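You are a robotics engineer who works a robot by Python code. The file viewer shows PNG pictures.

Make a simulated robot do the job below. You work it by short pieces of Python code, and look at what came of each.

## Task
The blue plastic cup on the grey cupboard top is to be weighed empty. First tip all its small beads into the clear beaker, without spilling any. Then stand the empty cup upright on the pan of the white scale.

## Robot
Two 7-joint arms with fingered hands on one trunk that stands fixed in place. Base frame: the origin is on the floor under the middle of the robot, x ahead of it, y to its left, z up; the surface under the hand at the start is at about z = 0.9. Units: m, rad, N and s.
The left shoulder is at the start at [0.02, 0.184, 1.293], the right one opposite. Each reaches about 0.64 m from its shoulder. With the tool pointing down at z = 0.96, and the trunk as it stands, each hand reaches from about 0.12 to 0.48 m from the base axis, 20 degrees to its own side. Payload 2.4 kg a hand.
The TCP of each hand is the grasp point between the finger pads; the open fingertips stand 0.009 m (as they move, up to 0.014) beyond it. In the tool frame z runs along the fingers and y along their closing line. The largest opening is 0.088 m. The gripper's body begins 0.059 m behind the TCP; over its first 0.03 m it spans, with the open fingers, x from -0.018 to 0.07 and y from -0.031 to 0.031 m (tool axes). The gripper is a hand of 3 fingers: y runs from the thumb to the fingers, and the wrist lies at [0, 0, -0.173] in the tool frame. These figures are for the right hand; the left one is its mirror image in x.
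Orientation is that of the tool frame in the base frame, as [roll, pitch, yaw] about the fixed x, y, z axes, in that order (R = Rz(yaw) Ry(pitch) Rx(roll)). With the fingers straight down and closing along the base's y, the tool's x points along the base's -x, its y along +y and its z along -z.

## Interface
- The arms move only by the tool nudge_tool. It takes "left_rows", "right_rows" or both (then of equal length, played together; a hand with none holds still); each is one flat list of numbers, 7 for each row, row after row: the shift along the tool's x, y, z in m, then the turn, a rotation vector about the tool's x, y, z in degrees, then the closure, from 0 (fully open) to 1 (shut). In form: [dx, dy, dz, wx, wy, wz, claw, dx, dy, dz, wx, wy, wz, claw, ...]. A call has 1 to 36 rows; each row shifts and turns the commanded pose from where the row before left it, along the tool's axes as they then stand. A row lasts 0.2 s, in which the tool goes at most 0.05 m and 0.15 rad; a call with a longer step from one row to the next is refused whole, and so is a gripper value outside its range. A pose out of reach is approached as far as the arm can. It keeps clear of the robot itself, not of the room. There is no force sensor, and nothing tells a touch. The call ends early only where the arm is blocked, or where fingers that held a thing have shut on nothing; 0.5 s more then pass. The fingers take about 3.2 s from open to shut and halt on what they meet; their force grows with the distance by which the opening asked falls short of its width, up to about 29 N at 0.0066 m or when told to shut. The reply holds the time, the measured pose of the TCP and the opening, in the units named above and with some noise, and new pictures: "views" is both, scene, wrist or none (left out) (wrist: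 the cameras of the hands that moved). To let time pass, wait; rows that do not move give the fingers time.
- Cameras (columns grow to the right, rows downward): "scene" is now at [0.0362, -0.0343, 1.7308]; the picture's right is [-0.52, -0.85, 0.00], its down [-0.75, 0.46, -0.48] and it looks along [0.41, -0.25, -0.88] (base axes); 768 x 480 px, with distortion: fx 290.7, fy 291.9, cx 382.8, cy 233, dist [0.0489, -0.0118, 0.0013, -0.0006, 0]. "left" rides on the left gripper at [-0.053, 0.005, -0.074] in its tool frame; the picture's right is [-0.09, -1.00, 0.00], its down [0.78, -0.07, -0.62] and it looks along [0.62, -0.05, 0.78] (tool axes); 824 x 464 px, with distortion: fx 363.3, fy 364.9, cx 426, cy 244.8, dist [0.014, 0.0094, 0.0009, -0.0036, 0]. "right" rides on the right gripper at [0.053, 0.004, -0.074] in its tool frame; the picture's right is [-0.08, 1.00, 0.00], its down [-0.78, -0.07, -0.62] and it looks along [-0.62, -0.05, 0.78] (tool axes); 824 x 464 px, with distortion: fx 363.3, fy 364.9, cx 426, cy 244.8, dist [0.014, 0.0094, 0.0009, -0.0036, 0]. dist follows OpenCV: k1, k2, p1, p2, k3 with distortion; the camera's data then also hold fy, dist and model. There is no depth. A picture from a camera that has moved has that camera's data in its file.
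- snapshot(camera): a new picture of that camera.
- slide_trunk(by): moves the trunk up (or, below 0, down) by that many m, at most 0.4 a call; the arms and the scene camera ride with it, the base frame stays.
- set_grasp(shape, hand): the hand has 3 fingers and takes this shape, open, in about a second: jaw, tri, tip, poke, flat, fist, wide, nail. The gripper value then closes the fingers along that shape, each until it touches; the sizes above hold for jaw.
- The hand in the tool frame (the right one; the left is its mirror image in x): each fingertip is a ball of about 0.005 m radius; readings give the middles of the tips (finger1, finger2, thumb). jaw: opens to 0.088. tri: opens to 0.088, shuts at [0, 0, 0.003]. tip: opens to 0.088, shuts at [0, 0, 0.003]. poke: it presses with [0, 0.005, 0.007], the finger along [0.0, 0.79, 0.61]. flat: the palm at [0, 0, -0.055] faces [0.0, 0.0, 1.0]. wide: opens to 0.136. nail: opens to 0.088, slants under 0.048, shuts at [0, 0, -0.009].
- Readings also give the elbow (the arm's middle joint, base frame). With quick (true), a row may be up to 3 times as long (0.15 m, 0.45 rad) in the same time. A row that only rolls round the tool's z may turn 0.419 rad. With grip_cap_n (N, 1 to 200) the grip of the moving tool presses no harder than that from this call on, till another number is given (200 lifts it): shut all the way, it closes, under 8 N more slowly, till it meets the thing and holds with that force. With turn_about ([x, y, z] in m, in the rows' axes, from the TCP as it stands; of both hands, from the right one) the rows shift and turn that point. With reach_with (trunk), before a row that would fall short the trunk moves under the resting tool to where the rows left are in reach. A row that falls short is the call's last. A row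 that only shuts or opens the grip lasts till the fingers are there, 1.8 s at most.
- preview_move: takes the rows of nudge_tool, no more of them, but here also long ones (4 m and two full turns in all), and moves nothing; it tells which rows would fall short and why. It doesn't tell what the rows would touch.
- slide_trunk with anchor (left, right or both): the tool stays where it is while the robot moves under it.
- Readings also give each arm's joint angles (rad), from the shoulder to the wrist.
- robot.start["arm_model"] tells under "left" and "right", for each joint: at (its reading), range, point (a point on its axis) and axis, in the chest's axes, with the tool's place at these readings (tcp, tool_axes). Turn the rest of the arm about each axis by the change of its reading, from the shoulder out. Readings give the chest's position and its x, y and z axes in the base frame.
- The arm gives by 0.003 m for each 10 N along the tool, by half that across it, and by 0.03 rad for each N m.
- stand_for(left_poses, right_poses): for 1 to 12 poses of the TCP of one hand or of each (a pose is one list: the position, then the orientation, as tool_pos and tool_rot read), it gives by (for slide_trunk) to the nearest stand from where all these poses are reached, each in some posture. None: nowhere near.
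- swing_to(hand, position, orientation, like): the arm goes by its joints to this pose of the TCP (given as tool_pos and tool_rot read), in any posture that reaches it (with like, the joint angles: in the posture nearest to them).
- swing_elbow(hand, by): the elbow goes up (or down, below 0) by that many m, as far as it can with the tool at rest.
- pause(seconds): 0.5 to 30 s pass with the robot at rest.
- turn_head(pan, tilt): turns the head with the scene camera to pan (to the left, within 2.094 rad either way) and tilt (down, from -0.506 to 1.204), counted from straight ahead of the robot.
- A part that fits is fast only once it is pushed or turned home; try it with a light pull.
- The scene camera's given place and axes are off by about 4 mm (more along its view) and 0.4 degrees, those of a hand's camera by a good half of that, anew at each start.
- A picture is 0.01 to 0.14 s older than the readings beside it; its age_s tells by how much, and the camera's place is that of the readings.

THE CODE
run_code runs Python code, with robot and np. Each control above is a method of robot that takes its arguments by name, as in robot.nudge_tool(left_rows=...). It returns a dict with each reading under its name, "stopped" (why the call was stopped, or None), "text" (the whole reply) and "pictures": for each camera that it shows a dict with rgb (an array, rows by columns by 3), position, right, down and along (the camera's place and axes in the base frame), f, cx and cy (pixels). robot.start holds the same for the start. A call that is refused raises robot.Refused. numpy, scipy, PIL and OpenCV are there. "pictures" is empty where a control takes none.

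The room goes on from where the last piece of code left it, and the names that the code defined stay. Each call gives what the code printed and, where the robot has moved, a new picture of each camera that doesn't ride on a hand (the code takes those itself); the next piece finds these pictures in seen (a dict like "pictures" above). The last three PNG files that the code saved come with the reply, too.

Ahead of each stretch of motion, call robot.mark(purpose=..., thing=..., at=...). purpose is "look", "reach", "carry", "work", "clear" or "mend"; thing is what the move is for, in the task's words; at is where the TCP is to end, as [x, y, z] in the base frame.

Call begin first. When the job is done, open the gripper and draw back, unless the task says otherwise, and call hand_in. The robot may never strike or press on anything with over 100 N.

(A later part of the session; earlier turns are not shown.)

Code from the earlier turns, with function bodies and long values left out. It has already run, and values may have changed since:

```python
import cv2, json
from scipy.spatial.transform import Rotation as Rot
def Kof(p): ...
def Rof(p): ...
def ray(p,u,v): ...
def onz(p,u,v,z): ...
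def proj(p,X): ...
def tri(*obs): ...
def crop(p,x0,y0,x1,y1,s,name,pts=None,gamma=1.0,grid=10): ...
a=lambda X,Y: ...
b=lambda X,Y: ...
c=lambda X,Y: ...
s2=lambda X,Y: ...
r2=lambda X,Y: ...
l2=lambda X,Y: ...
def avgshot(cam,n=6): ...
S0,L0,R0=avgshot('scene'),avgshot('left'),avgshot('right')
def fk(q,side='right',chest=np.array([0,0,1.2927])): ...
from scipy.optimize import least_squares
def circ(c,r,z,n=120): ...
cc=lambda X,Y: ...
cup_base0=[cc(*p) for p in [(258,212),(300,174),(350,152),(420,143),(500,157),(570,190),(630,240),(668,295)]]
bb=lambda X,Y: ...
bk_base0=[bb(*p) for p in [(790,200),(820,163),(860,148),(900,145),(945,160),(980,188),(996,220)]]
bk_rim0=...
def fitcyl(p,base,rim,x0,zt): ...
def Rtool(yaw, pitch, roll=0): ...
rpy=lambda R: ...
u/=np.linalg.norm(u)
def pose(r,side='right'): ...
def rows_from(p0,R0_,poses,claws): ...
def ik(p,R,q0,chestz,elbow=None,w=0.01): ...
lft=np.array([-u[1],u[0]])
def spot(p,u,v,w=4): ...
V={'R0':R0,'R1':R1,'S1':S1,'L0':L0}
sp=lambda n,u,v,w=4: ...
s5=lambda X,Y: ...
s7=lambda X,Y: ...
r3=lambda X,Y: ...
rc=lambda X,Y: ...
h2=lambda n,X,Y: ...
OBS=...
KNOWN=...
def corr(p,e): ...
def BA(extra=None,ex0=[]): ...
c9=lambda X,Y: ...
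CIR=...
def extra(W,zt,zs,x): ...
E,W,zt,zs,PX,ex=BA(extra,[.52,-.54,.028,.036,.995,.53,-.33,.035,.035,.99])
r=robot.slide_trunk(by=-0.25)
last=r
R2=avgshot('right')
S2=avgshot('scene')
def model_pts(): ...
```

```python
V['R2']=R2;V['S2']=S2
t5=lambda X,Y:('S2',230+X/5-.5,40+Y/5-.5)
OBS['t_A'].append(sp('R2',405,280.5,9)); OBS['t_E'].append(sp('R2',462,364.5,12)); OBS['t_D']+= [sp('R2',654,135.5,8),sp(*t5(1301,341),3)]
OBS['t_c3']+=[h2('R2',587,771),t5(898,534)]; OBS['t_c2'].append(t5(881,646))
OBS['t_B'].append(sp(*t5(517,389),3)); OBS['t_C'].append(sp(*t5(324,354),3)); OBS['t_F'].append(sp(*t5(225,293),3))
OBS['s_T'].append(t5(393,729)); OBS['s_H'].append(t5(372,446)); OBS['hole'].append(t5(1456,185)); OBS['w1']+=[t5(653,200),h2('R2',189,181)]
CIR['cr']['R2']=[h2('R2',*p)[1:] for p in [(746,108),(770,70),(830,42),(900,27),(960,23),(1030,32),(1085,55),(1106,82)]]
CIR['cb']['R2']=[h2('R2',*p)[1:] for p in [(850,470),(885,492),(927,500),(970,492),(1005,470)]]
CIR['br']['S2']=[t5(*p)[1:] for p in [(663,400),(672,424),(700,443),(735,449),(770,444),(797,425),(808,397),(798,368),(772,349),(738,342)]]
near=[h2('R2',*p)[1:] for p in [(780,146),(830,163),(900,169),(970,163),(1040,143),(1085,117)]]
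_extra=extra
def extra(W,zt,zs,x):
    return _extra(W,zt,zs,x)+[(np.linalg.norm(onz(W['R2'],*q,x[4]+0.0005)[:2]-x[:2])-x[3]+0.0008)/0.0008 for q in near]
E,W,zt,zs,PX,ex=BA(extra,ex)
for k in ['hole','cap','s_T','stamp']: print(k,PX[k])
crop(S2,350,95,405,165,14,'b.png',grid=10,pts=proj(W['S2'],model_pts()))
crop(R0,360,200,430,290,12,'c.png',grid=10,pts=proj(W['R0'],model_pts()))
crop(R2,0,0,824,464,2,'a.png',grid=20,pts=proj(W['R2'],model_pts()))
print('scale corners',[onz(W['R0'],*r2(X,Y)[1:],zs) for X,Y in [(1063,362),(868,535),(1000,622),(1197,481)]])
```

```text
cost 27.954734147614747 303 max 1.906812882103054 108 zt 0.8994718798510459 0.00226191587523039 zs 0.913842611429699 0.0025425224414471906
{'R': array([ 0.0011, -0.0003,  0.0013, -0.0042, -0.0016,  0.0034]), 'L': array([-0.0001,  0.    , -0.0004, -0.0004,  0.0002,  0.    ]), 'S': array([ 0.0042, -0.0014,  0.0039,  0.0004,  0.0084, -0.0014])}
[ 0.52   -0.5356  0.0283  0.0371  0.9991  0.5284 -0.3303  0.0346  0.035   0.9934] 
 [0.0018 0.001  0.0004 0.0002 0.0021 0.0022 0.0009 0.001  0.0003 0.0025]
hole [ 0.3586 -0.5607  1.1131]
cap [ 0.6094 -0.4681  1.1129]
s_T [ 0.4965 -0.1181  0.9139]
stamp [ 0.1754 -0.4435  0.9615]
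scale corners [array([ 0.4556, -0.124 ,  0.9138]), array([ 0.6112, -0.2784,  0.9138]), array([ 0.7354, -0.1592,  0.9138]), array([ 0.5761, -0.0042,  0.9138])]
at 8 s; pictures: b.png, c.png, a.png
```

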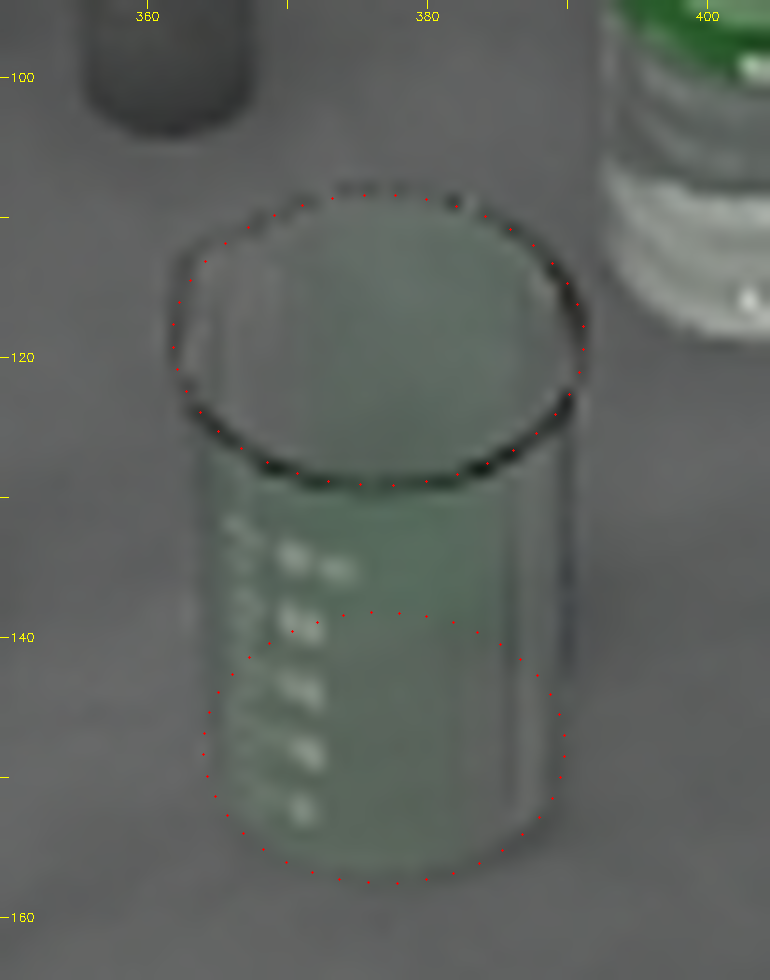

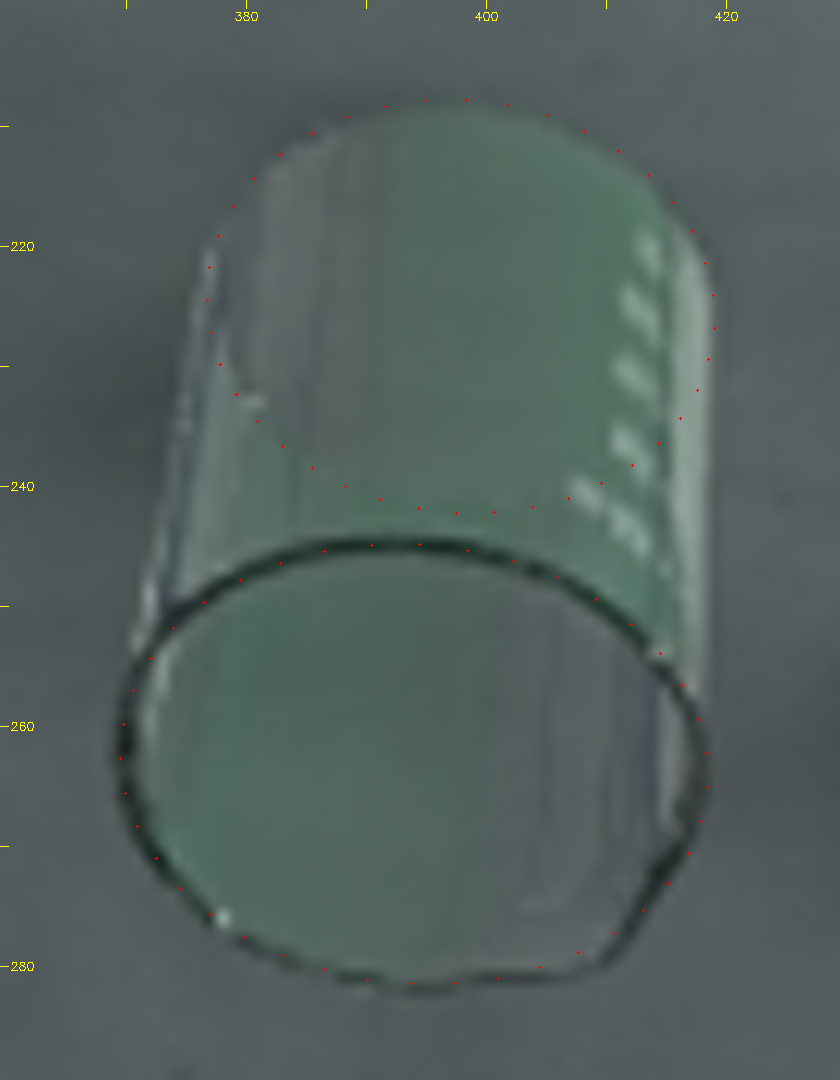

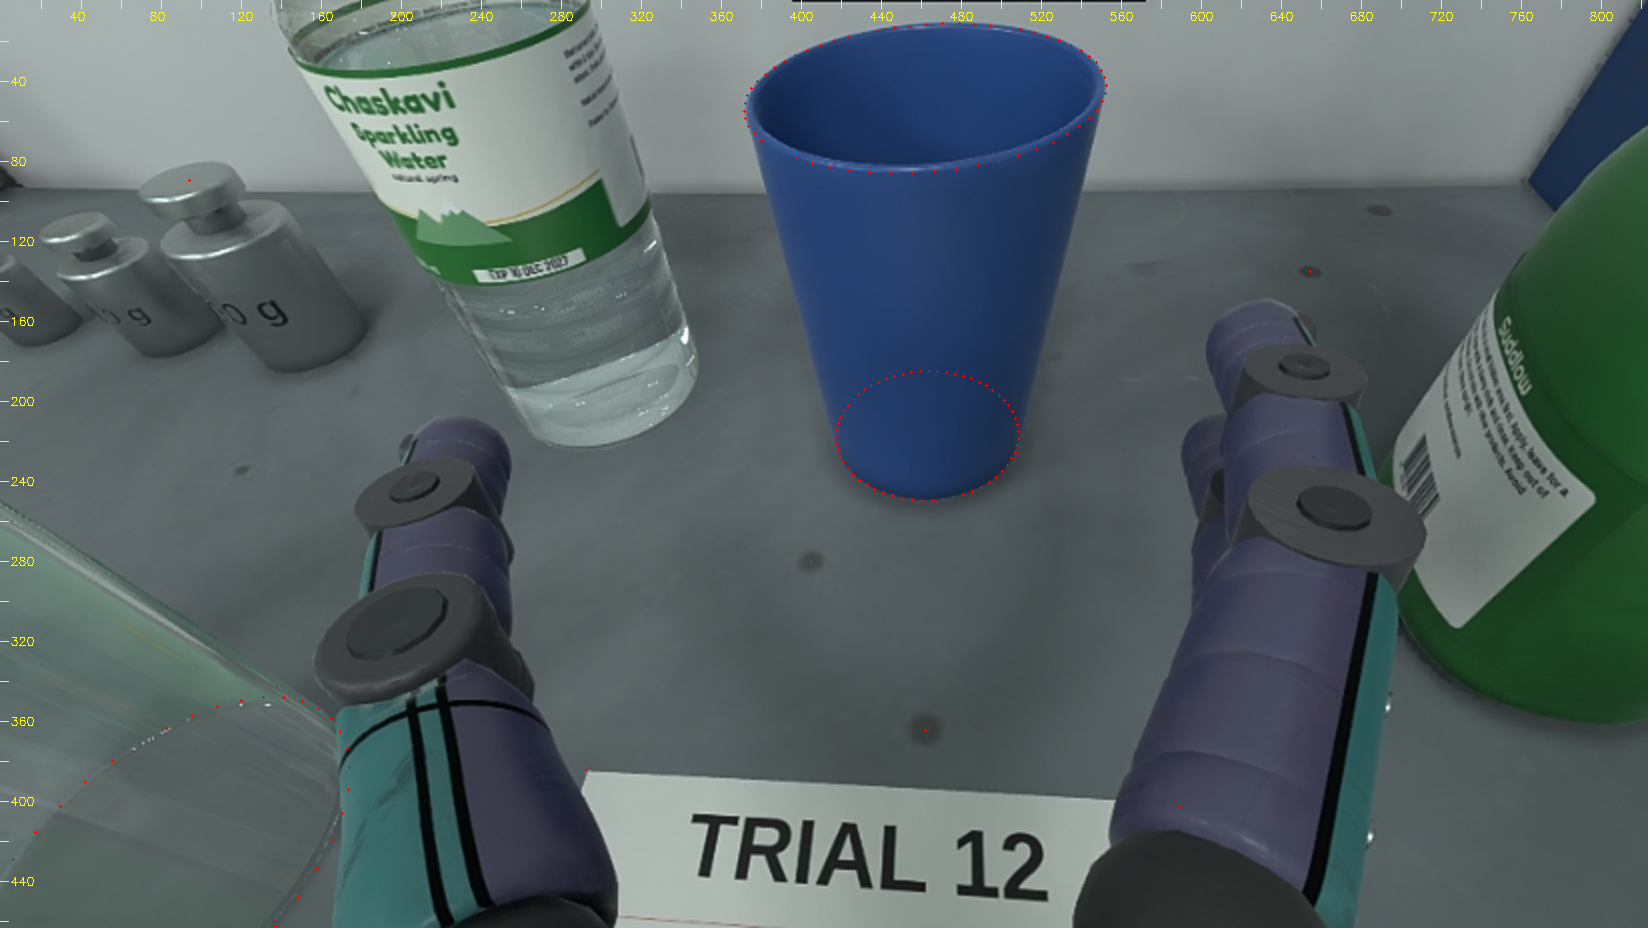

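```python
CUP=ex[0:2].copy(); BK=ex[5:7].copy(); ZT=0.8997; ZB=0.995
ss=lambda s:np.clip(s,0,1)**2*(3-2*np.clip(s,0,1))
p0,Rc=pose(last)
G=np.r_[CUP+u*0.003,0.948]; RG=Rtool(-35.2,10)
dv=G[:2]-p0[:2]; N=9; path=[]
for i in range(1,N+1):
    s=ss(i/N)
    path.append((np.r_[p0[:2]+u*(dv@u)*s+lft*(dv@lft)*(1-(1-min(1,s/0.6))**2),p0[2]+(G[2]-p0[2])*(1-(1-s)**1.4)],RG))
rows=rows_from(p0,Rc,path,0)
pv=robot.preview_move(right_rows=rows); print(pv['text'])
if 'fall short: row' not in pv['text']:
    robot.mark(purpose="reach",thing="blue plastic cup",at=[float(x) for x in G])
    r=robot.nudge_tool(right_rows=rows); last=r; print(r['text']); print(G)
    R3=avgshot('right',3); S3=avgshot('scene',3)
    crop(R3,0,0,824,464,2,'a.png',grid=20,pts=proj(corr(R3,E['R']),np.r_[model_pts()[:120],circ(CUP,0.0325,0.948,60)]))
    crop(S3,350,40,550,200,6,'b.png',grid=10)
```

```text
every row is in reach
right fingertips at the last pose, as now bent (base frame): [[0.498, -0.579, 0.954], [0.496, -0.578, 0.938], [0.553, -0.497, 0.946]]
t: 9.8
left_tool_pos: [0.3237, -0.04, 1.0919]
left_tool_rot: [-3.14, 0.0, -3.141]
left_grip_width: 0.0879
left_shape: jaw
left_fingertips: [[-0.0073, 0.0493, 0.0028], [0.0076, 0.0492, 0.0027], [-0.0007, -0.0506, 0.003]]
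left_joint angles: [2.253, -0.115, 1.471, 0.887, 2.218, 1.855, -0.508]
left_elbow: [0.2027, 0.1312, 1.1882]
right_tool_pos: [0.5216, -0.5358, 0.9472]
right_tool_rot: [-3.137, -1.399, -0.621]
right_grip_width: 0.088
right_shape: jaw
right_fingertips: [[0.0084, 0.049, 0.0046], [-0.0078, 0.0492, 0.0041], [-0.0008, -0.05, 0.0034]]
right_joint angles: [1.82, 0.717, 0.19, 0.745, 0.035, 0.368, 1.185]
right_elbow: [0.2057, -0.3361, 1.0628]
right joints allow a turn about the tool's z of: [3.665, -6.283]
trunk travel left (down, up): [-0.256, 0.574]
chest position: [-0.0004, -0.0006, 1.042]
chest axes: [[1.0, 0.0, -0.0003], [0.0, 1.0, 0.0002], [0.0003, -0.0002, 1.0]]
head pan, tilt: [-0.55, 1.075]
[ 0.5225 -0.5373  0.948 ]
at 10 s; pictures: scene, a.png, b.png
```

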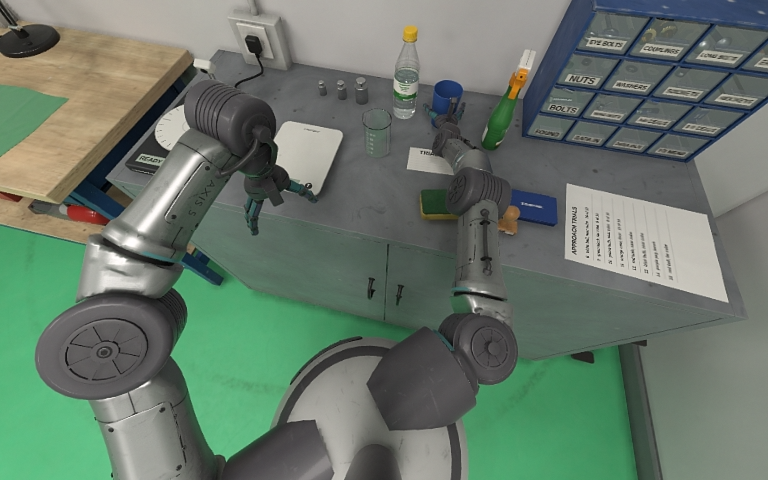

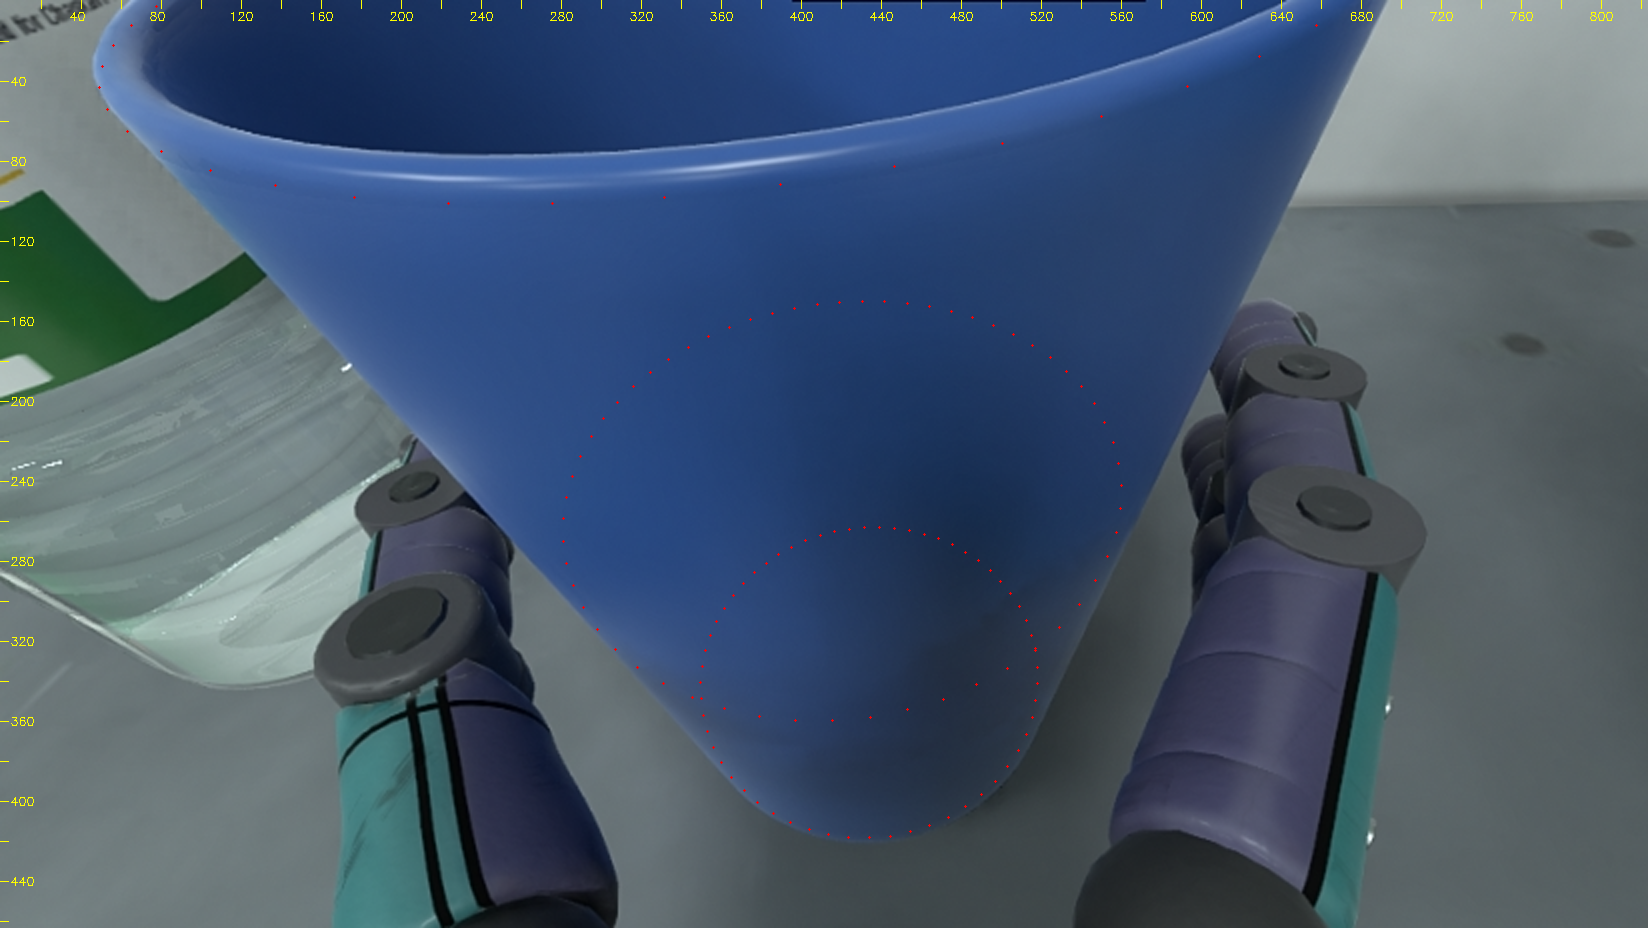

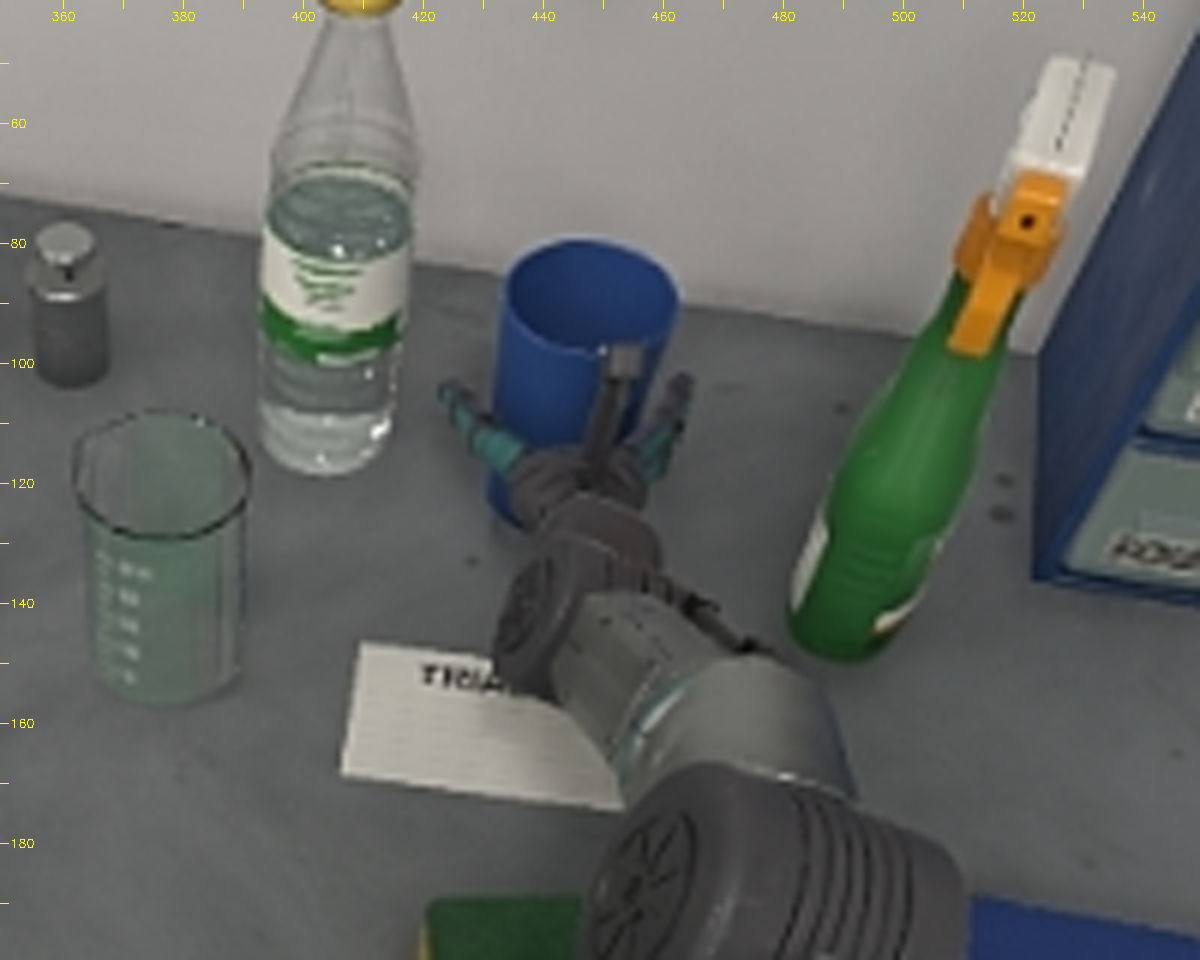

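```python
def show(r):
    for k in ['t','stopped','right_tool_pos','right_tool_rot','right_grip_width','right_fingertips','right_joint angles','right_elbow','chest position']: print(k,r.get(k))
    std=set(robot.start)
    for k in r:
        if k not in std: print(k,r[k])
robot.mark(purpose="reach",thing="blue plastic cup",at=[float(x) for x in G])
r=robot.nudge_tool(right_rows=[0,0,0,0,0,0,1.0],grip_cap_n=12); last=r; show(r); rgrasp=r
R4=avgshot('right',3); S4=avgshot('scene',3)
crop(R4,0,0,824,464,2,'a.png',grid=20,pts=proj(corr(R3,E['R']),np.r_[model_pts()[:120],circ(CUP,0.0325,0.948,60)]))
crop(S4,350,40,550,200,6,'b.png',grid=10,pts=proj(corr(S4,E['S']),model_pts()[:200]))
```

```text
t 11.9
stopped None
right_tool_pos [0.5216, -0.5357, 0.9471]
right_tool_rot [-3.139, -1.4, -0.619]
right_grip_width 0.0586
right_fingertips [[0.0079, 0.0336, 0.004], [-0.0077, 0.0345, 0.0038], [0.0, -0.0352, 0.0026]]
right_joint angles [1.822, 0.717, 0.19, 0.747, 0.035, 0.372, 1.185]
right_elbow [0.2057, -0.3361, 1.0628]
chest position [-0.0004, -0.0006, 1.042]
right joints allow a turn about the tool's z of [3.665, -6.283]
at 12 s; pictures: scene, a.png, b.png
```

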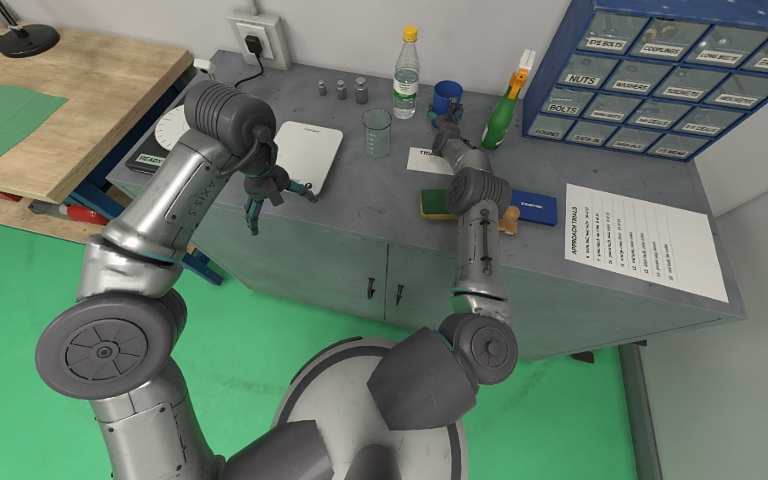

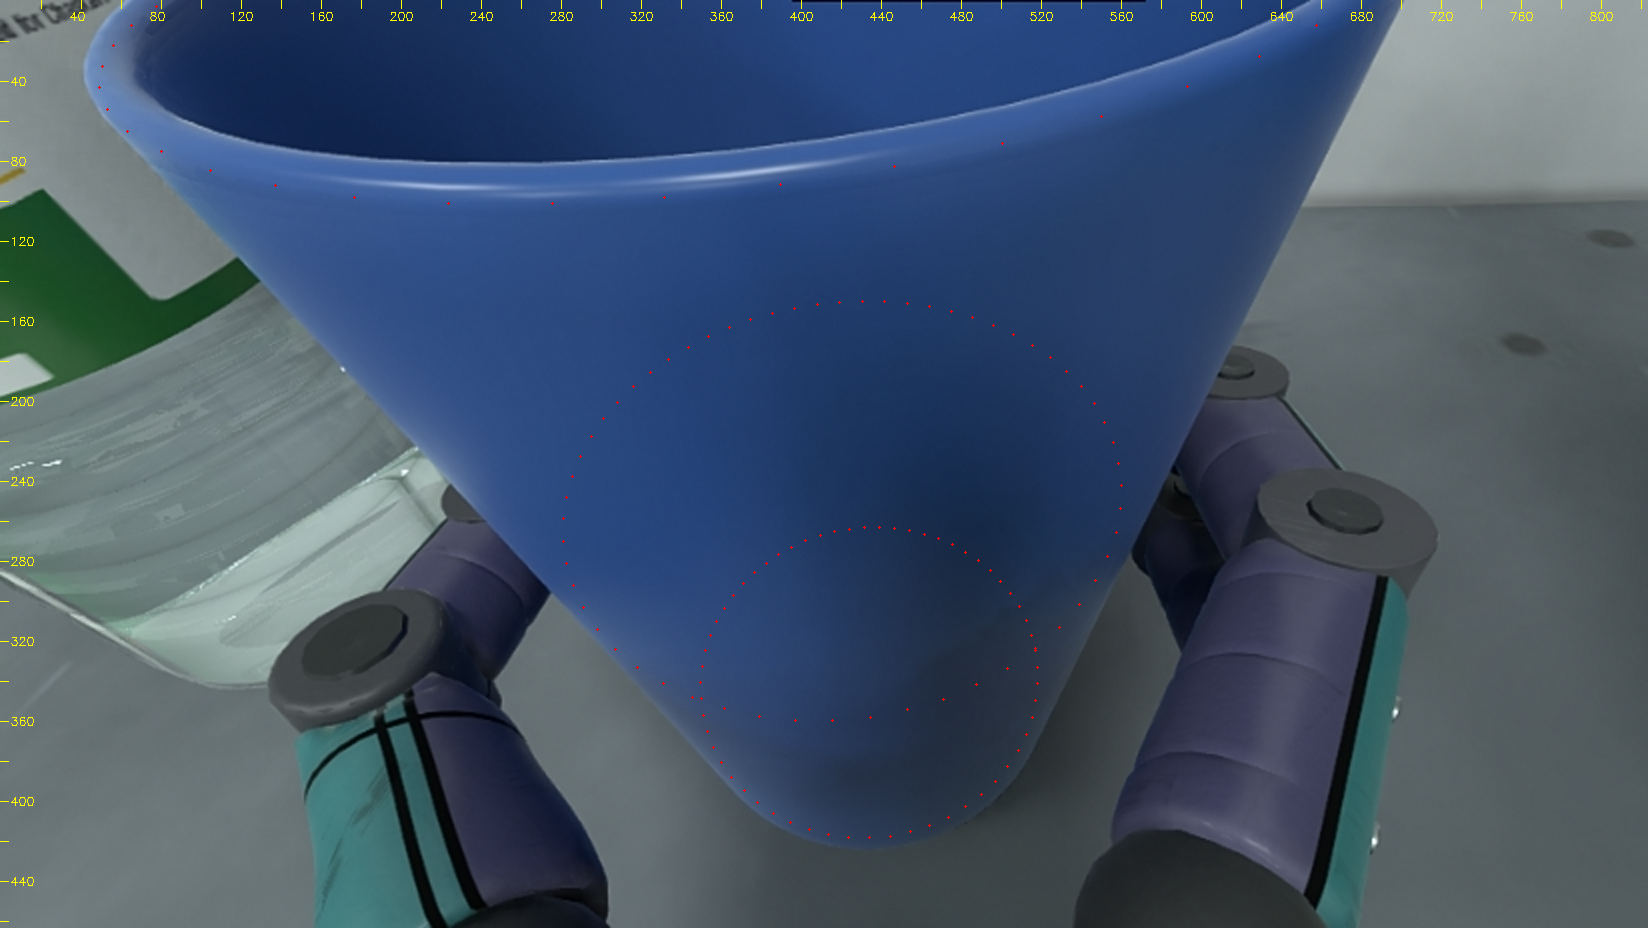

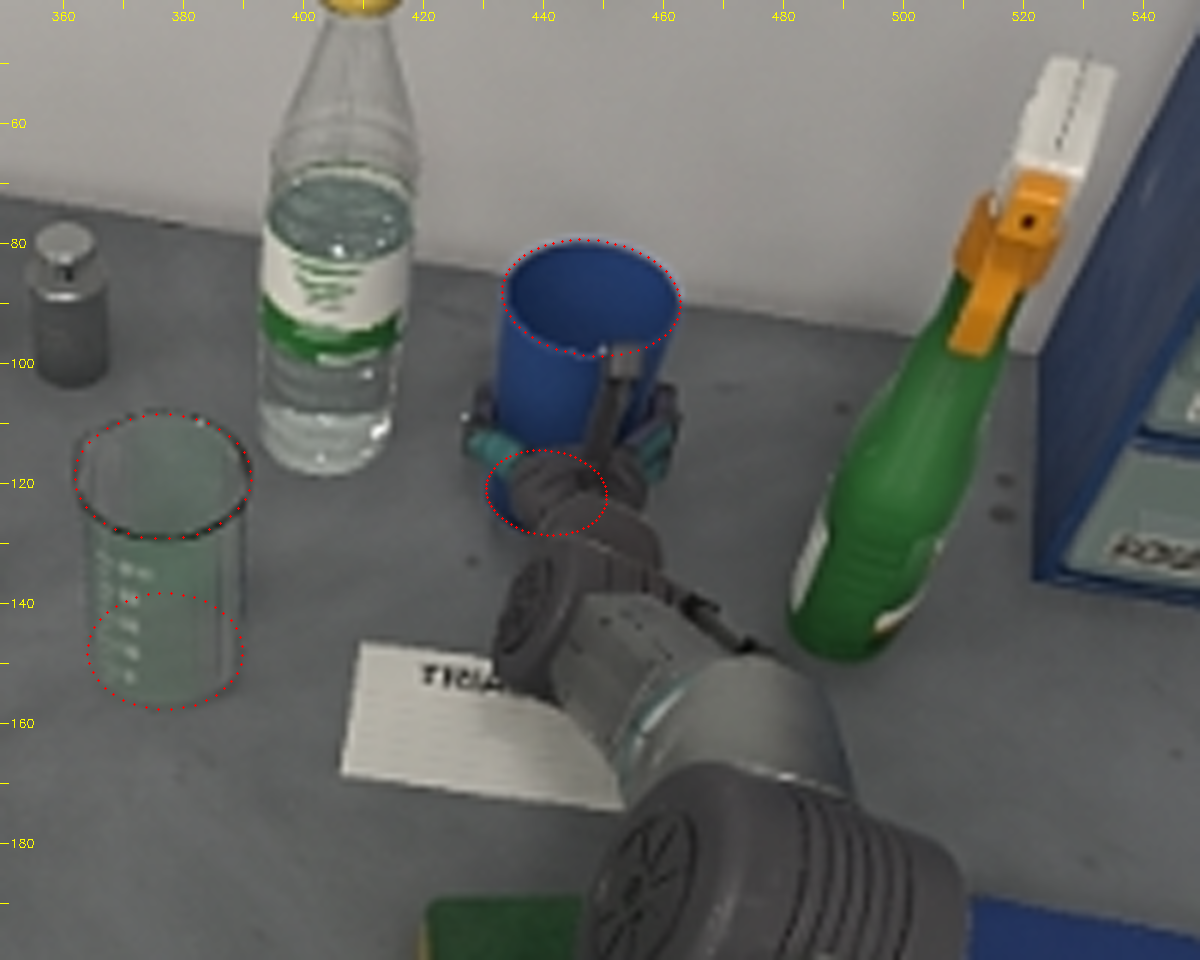

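```python
Rz=lambda a:Rot.from_euler('z',a,degrees=True).as_matrix()
Rx=lambda a:Rot.from_euler('x',a,degrees=True).as_matrix()
pg,Rg=pose(rgrasp)
# cup frame in the tool frame
Ct=Rg.T@(np.r_[CUP-u*0.0015,ZT]-pg); CR=Rg.T@Rz(-35.2)
LIP=np.array([0,0.037,0.100]); PSI=-20
def tool_of(cp,cR): R=cR@CR.T; return cp-R@Ct,R
def cup_of(p,R): return p+R@Ct,R@CR
def pour_pose(th):
    y=np.interp(th,[45,55,65,75,125],[-0.027,-0.019,-0.015,-0.014,-0.014])
    z=np.interp(th,[45,55,65,75,85,100,125],[0.019,0.017,0.0145,0.0105,0.007,0.003,0.003])
    cR=Rz(PSI)@Rx(-th); lip=np.r_[BK,ZB+z]+Rz(PSI)@np.array([0,y,0])
    return tool_of(lip-cR@LIP,cR)
cup_pts=np.concatenate([circ([0,0],0.0283+0.089*h,h,72) for h in np.linspace(0,.1,41)])
hand_pts=np.array([[x,y,z] for x in(-.018,0,.018) for y in(.036,.056) for z in(-.05,-.03,-.01,.009)]+[[x,y,z] for x in(-.01,0,.01) for y in(-.036,-.056) for z in(-.05,-.03,-.01,.009)]+[[x,y,z] for x in(.04,.07) for y in(-.012,.018) for z in(-.089,-.059)]+[list(q) for z in(-.06,-.09,-.12) for q in circ([0,0],.032,z,12)]+[list(q) for z in(-.15,-.173,-.2) for q in circ([0,0],.046,z,12)])
def dcyl(X,c,r,ztop):
    dr=np.linalg.norm(X[:,:2]-c,axis=1)-r; dz=X[:,2]-ztop
    return np.where((dr>0)|(dz>0),np.hypot(np.clip(dr,0,None),np.clip(dz,0,None)),np.maximum(dr,dz)).min()
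def dbeak(X):
    return (np.hypot(np.linalg.norm(X[:,:2]-BK,axis=1)-0.035,np.clip(X[:,2]-ZB+.001,0,None))-.001).min()
def clear(p,R):
    cp,cR=cup_of(p,R); X=cp+cup_pts@cR.T; H=p+hand_pts@R.T; A=np.r_[X,H]
    return np.array([dbeak(X),dbeak(H),dcyl(A,PX['cap'][:2],.034,1.115),min(dcyl(A,[.39,-.607],.04,1.14),dcyl(A,[.352,-.552],.02,1.13)),A[:,2].min()-ZT])
def bez(P,s):
    P=[np.array(x) for x in P]
    while len(P)>1: P=[a_*(1-s)+b_*s for a_,b_ in zip(P[:-1],P[1:])]
    return P[0]
p45,R45=pour_pose(45); print(p45)
N=20; carry=[]
for i in range(1,N+1):
    s=ss(i/N)
    p=bez([pg,pg+[-.003,.002,0.06],np.r_[p45[:2]+[-0.035,-0.085],p45[2]],p45],s)
    cR=Rz(-35.2+(PSI+35.2)*ss((i/N-.15)/.85))@Rx(-45*ss((i/N-.3)/.7))
    carry.append((p,cR@CR.T))
q=np.array(last['right_joint angles'])
for p,R in carry: 
    q,e=ik(p,R,q,1.042); print(p,clear(p,R),q.round(2))
for th in range(50,126,5):
    p,R=pour_pose(th); q,e=ik(p,R,q,1.042); print(th,p,clear(p,R),q.round(2),fk(q,'right',np.array([0,0,1.042]))[2][3])
print(robot.preview_move(right_rows=rows_from(pg,Rg,carry+[pour_pose(t) for t in range(50,126,5)],1.0))['text'])
```

```text
[ 0.5003 -0.4157  1.0024]
[ 0.5215 -0.5357  0.9484] [0.1316 0.0942 0.0206 0.0395 0.0013] [1.83 0.72 0.18 0.76 0.04 0.37 1.18]
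[ 0.5212 -0.5355  0.952 ] [0.1317 0.0943 0.0208 0.0394 0.0049] [1.85 0.72 0.17 0.77 0.05 0.37 1.17]
[ 0.5205 -0.535   0.9573] [0.1317 0.0946 0.0212 0.0392 0.0102] [1.88 0.72 0.16 0.8  0.06 0.38 1.15]
[ 0.5192 -0.534   0.9638] [0.1314 0.0939 0.0219 0.0389 0.0167] [1.92 0.72 0.14 0.83 0.07 0.38 1.14]
[ 0.517  -0.5324  0.9708] [0.1305 0.0928 0.0232 0.0383 0.0237] [1.97 0.73 0.13 0.88 0.06 0.39 1.13]
[ 0.514  -0.5298  0.9776] [0.1289 0.0911 0.0253 0.0377 0.0305] [2.03 0.75 0.11 0.94 0.04 0.4  1.12]
[ 0.5102 -0.5262  0.984 ] [0.1259 0.0888 0.0281 0.0375 0.0366] [2.09 0.76 0.09 1.01 0.02 0.41 1.1 ]
[ 0.5058 -0.5211  0.9894] [0.1214 0.0858 0.0317 0.038  0.0412] [2.15 0.77 0.06 1.08 0.01 0.44 1.07]
[ 0.5012 -0.5147  0.9939] [0.1154 0.0818 0.0362 0.0399 0.0444] [ 2.22  0.76  0.02  1.16 -0.01  0.46  1.03]
[ 0.4967 -0.5068  0.9973] [0.1075 0.0766 0.0417 0.0433 0.0465] [ 2.27  0.75 -0.03  1.23 -0.02  0.5   1.  ]
[ 0.4929 -0.4975  0.9996] [0.0978 0.0701 0.0444 0.048  0.0475] [ 2.32  0.72 -0.08  1.31 -0.03  0.53  0.95]
[ 0.4901 -0.487   1.0011] [0.0863 0.063  0.0442 0.0552 0.0479] [ 2.35  0.69 -0.12  1.37 -0.03  0.57  0.91]
[ 0.4887 -0.4756  1.002 ] [0.0734 0.0547 0.0446 0.062  0.048 ] [ 2.37  0.64 -0.16  1.43 -0.03  0.61  0.87]
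[ 0.4886 -0.4637  1.0024] [0.0597 0.0457 0.0459 0.0702 0.0479] [ 2.38  0.59 -0.18  1.48 -0.02  0.65  0.83]
[ 0.4899 -0.4518  1.0025] [0.0462 0.037  0.0481 0.0803 0.048 ] [ 2.37  0.54 -0.2   1.52 -0.01  0.69  0.79]
[ 0.4921 -0.4405  1.0025] [0.034  0.0277 0.0513 0.0912 0.0483] [ 2.36  0.49 -0.22  1.54  0.01  0.71  0.75]
[ 0.4949 -0.4306  1.0025] [0.0235 0.0192 0.0546 0.1017 0.0487] [ 2.35  0.45 -0.23  1.56  0.03  0.74  0.72]
[ 0.4976 -0.4227  1.0024] [0.0156 0.0124 0.0564 0.1106 0.0492] [ 2.34  0.41 -0.24  1.57  0.04  0.75  0.69]
[ 0.4996 -0.4175  1.0024] [0.0107 0.0079 0.0572 0.1166 0.0496] [ 2.33  0.39 -0.24  1.57  0.05  0.76  0.67]
[ 0.5003 -0.4157  1.0024] [0.0091 0.0063 0.0574 0.1188 0.0497] [ 2.33  0.38 -0.24  1.57  0.06  0.76  0.67]
50 [ 0.5014 -0.4126  1.0069] [0.0075 0.006  0.0578 0.1248 0.0557] [ 2.33  0.33 -0.27  1.58  0.08  0.77  0.62] [ 0.1999 -0.2687  1.1777]
55 [ 0.5027 -0.4091  1.0115] [0.0064 0.0056 0.0582 0.1316 0.0594] [ 2.32  0.28 -0.3   1.58  0.11  0.77  0.57] [ 0.2033 -0.2581  1.1792]
60 [ 0.5035 -0.4071  1.0158] [0.0065 0.0069 0.0584 0.1334 0.0619] [ 2.31  0.24 -0.33  1.58  0.13  0.77  0.52] [ 0.2062 -0.2487  1.1801]
65 [ 0.5044 -0.4046  1.0201] [0.0066 0.0081 0.0586 0.1355 0.0649] [ 2.31  0.19 -0.36  1.58  0.15  0.78  0.47] [ 0.209  -0.2393  1.1804]
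70 [ 0.5049 -0.403   1.0235] [0.0066 0.0106 0.0588 0.1369 0.0673] [ 2.29  0.15 -0.4   1.59  0.17  0.78  0.43] [ 0.2116 -0.2309  1.1798]
75 [ 0.5057 -0.401   1.0269] [0.0065 0.0128 0.0589 0.1389 0.0701] [ 2.28  0.11 -0.43  1.59  0.19  0.78  0.38] [ 0.2143 -0.2224  1.1787]
80 [ 0.5064 -0.399   1.0303] [0.0068 0.0152 0.0591 0.141  0.0735] [ 2.27  0.08 -0.46  1.59  0.2   0.79  0.34] [ 0.2167 -0.2143  1.1773]
85 [ 0.5073 -0.3966  1.0335] [0.0069 0.0174 0.0593 0.1436 0.077 ] [ 2.26  0.04 -0.49  1.59  0.22  0.79  0.29] [ 0.219  -0.2062  1.1754]
90 [ 0.5083 -0.3939  1.0369] [0.0073 0.0193 0.0595 0.1465 0.0811] [ 2.24  0.   -0.52  1.59  0.23  0.79  0.24] [ 0.2211 -0.1981  1.1732]
95 [ 0.5094 -0.3907  1.04  ] [0.0077 0.0208 0.0599 0.1496 0.0828] [ 2.23 -0.03 -0.55  1.59  0.24  0.8   0.19] [ 0.2232 -0.1901  1.1706]
100 [ 0.5107 -0.3872  1.0428] [0.0082 0.0217 0.0602 0.1529 0.0847] [ 2.21 -0.07 -0.58  1.59  0.26  0.8   0.14] [ 0.2252 -0.1823  1.1676]
105 [ 0.5121 -0.3834  1.0466] [0.0098 0.0227 0.0607 0.1565 0.088 ] [ 2.2  -0.1  -0.61  1.59  0.27  0.8   0.09] [ 0.2266 -0.1745  1.1649]
110 [ 0.5136 -0.3792  1.05  ] [0.0113 0.0206 0.0612 0.1605 0.0913] [ 2.18 -0.14 -0.64  1.59  0.28  0.8   0.04] [ 0.2279 -0.167   1.1617]
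115 [ 0.5152 -0.3749  1.0531] [0.0128 0.0185 0.0618 0.1649 0.093 ] [ 2.16 -0.17 -0.67  1.58  0.29  0.79 -0.01] [ 0.2291 -0.1597  1.1582]
120 [ 0.5169 -0.3702  1.0557] [0.0136 0.0166 0.0629 0.1698 0.0928] [ 2.14 -0.2  -0.7   1.58  0.31  0.79 -0.06] [ 0.2303 -0.1527  1.1544]
125 [ 0.5186 -0.3654  1.0578] [0.0134 0.0149 0.0645 0.1751 0.0927] [ 2.12 -0.23 -0.73  1.58  0.32  0.79 -0.11] [ 0.2314 -0.1459  1.1502]
every row is in reach
right fingertips at the last pose, as now bent (base frame): [[0.532, -0.344, 1.081], [0.525, -0.355, 1.09], [0.515, -0.386, 1.029]]
at 12 s; pictures: scene
```

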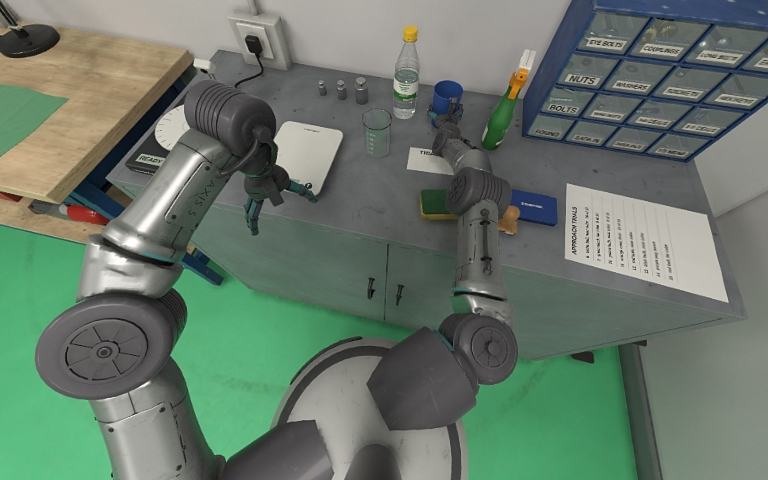

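```python
def pour_pose(th):
    y=np.interp(th,[45,55,65,75,125],[-0.035,-0.021,-0.015,-0.014,-0.014])
    z=np.interp(th,[45,55,65,75,85,100,125],[0.020,0.018,0.015,0.0105,0.007,0.003,0.003])
    cR=Rz(PSI)@Rx(-th); lip=np.r_[BK,ZB+z]+Rz(PSI)@np.array([0,y,0])
    return tool_of(lip-cR@LIP,cR)
p45,R45=pour_pose(45)
N=18; carry=[]
for i in range(1,N+1):
    s=ss(i/N)
    p=bez([pg,pg+[-.003,.002,0.06],np.r_[p45[:2]+[-0.032,-0.075],p45[2]],p45],s)
    cR=Rz(-35.2+(PSI+35.2)*ss((i/N-.15)/.85))@Rx(-45*ss((i/N-.3)/.7))
    carry.append((p,cR@CR.T))
print(np.min([clear(*c_) for c_ in carry],0))
robot.mark(purpose="carry",thing="blue plastic cup to the clear beaker",at=[float(x) for x in p45])
r=robot.nudge_tool(right_rows=rows_from(pg,Rg,carry,1.0)); last=r; show(r)
def err(r,p1,R1_):
    p,R=pose(r); print('err',p-p1,Rot.from_matrix(R@R1_.T).as_rotvec(degrees=True))
err(r,p45,R45)
def look(n=3,box=(340,60,460,170),s=9):
    Rn=avgshot('right',n); Sn=avgshot('scene',n); cp,cR=cup_of(*pose(last))
    M=np.r_[cp+np.r_[circ([0,0],.0283,0,60),circ([0,0],.0371,.0994,60)]@cR.T,circ(BK,.035,ZB-.0015,40),circ(BK,.035,ZT,40)]
    crop(Rn,0,0,824,464,2,'a.png',grid=20,pts=proj(corr(Rn,E['R']),M))
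    crop(Sn,*box,s,'b.png',grid=10,pts=proj(corr(Sn,E['S']),M),gamma=0.8)
    return Rn,Sn
R5,S5=look()
```

```text
[0.0149 0.0143 0.0206 0.0377 0.0016]
t 16.1
stopped None
right_tool_pos [0.4989, -0.424, 1.0038]
right_tool_rot [1.738, -0.772, 0.985]
right_grip_width 0.0572
right_fingertips [[0.0079, 0.0336, 0.004], [-0.0083, 0.0335, 0.0036], [-0.0006, -0.0351, 0.0026]]
right_joint angles [2.344, 0.421, -0.234, 1.564, 0.026, 0.75, 0.649]
right_elbow [0.1913, -0.2853, 1.1752]
chest position [-0.0003, -0.0006, 1.042]
right joints allow a turn about the tool's z of [3.665, -6.283]
err [ 0.0013 -0.0008  0.0004] [0.0288 0.0154 0.1827]
at 16 s; pictures: scene, a.png, b.png
```

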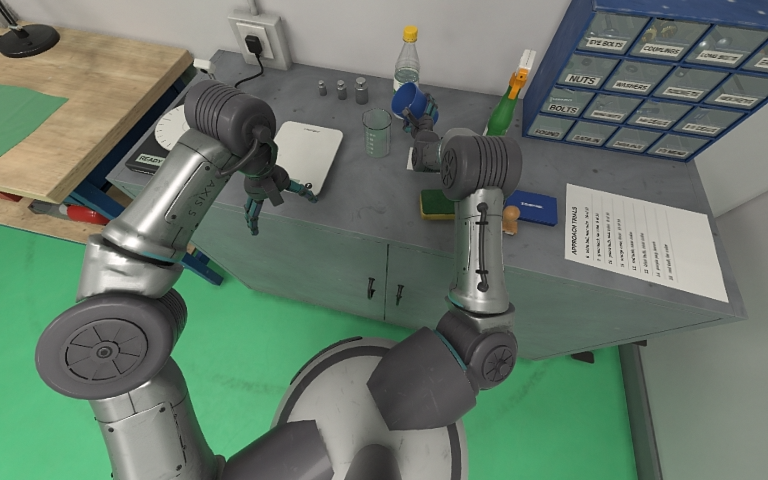

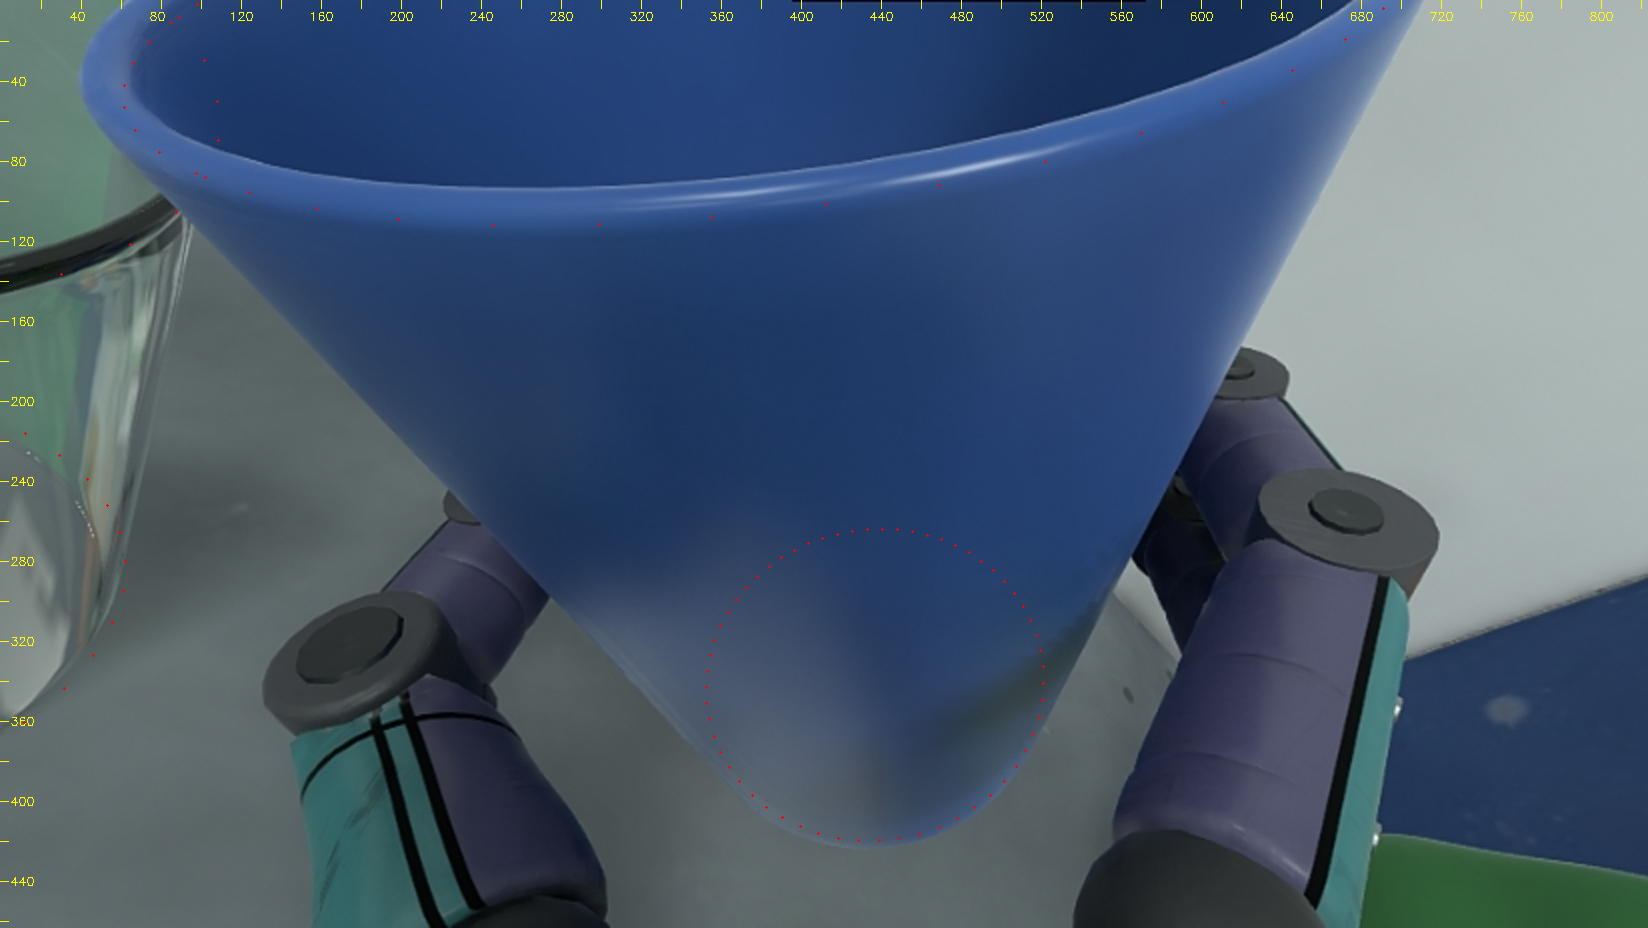

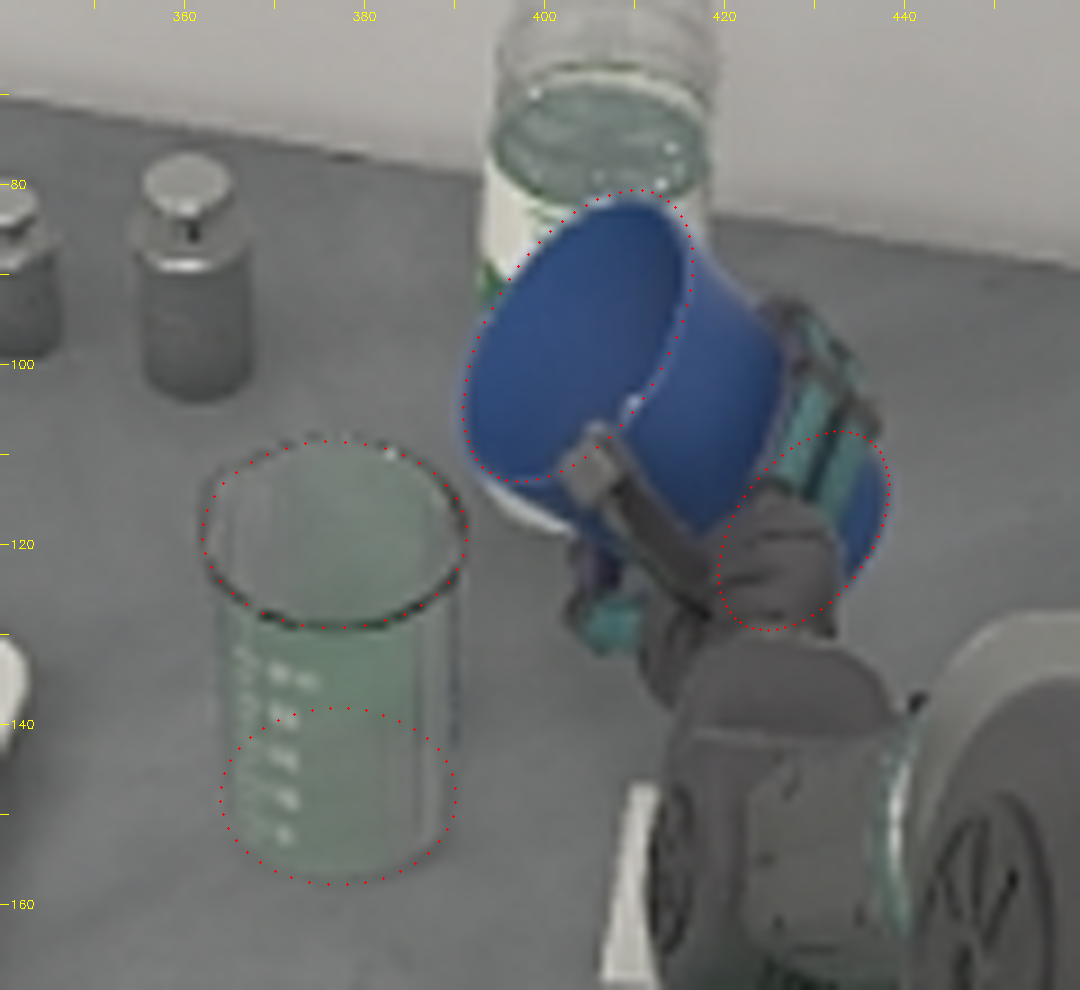

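```python
ths=[46.5,49,52,55,58,60.5,63,65,67,68.7,70.3,71.8,73.3,74.7,76.1,77.5,78.8,80]
path=[pour_pose(t) for t in ths]
robot.mark(purpose="work",thing="tip the beads from the blue cup into the clear beaker",at=[float(x) for x in path[-1][0]])
r=robot.nudge_tool(right_rows=rows_from(*pose(last),path,1.0)); last=r; show(r); err(r,*path[-1])
R6,S6=look()
```

```text
t 20.2
stopped None
right_tool_pos [0.5056, -0.3997, 1.0305]
right_tool_rot [1.6, -0.17, 1.046]
right_grip_width 0.0572
right_fingertips [[0.0079, 0.0336, 0.004], [-0.0083, 0.0335, 0.0036], [-0.0006, -0.0351, 0.0026]]
right_joint angles [2.271, 0.072, -0.459, 1.593, 0.206, 0.789, 0.335]
right_elbow [0.2153, -0.2154, 1.1776]
chest position [-0.0003, -0.0006, 1.0418]
right joints allow a turn about the tool's z of [4.189, -5.934]
err [-0.0008 -0.0007  0.0002] [-0.1023  0.1388 -0.1215]
at 20 s; pictures: scene, a.png, b.png
```

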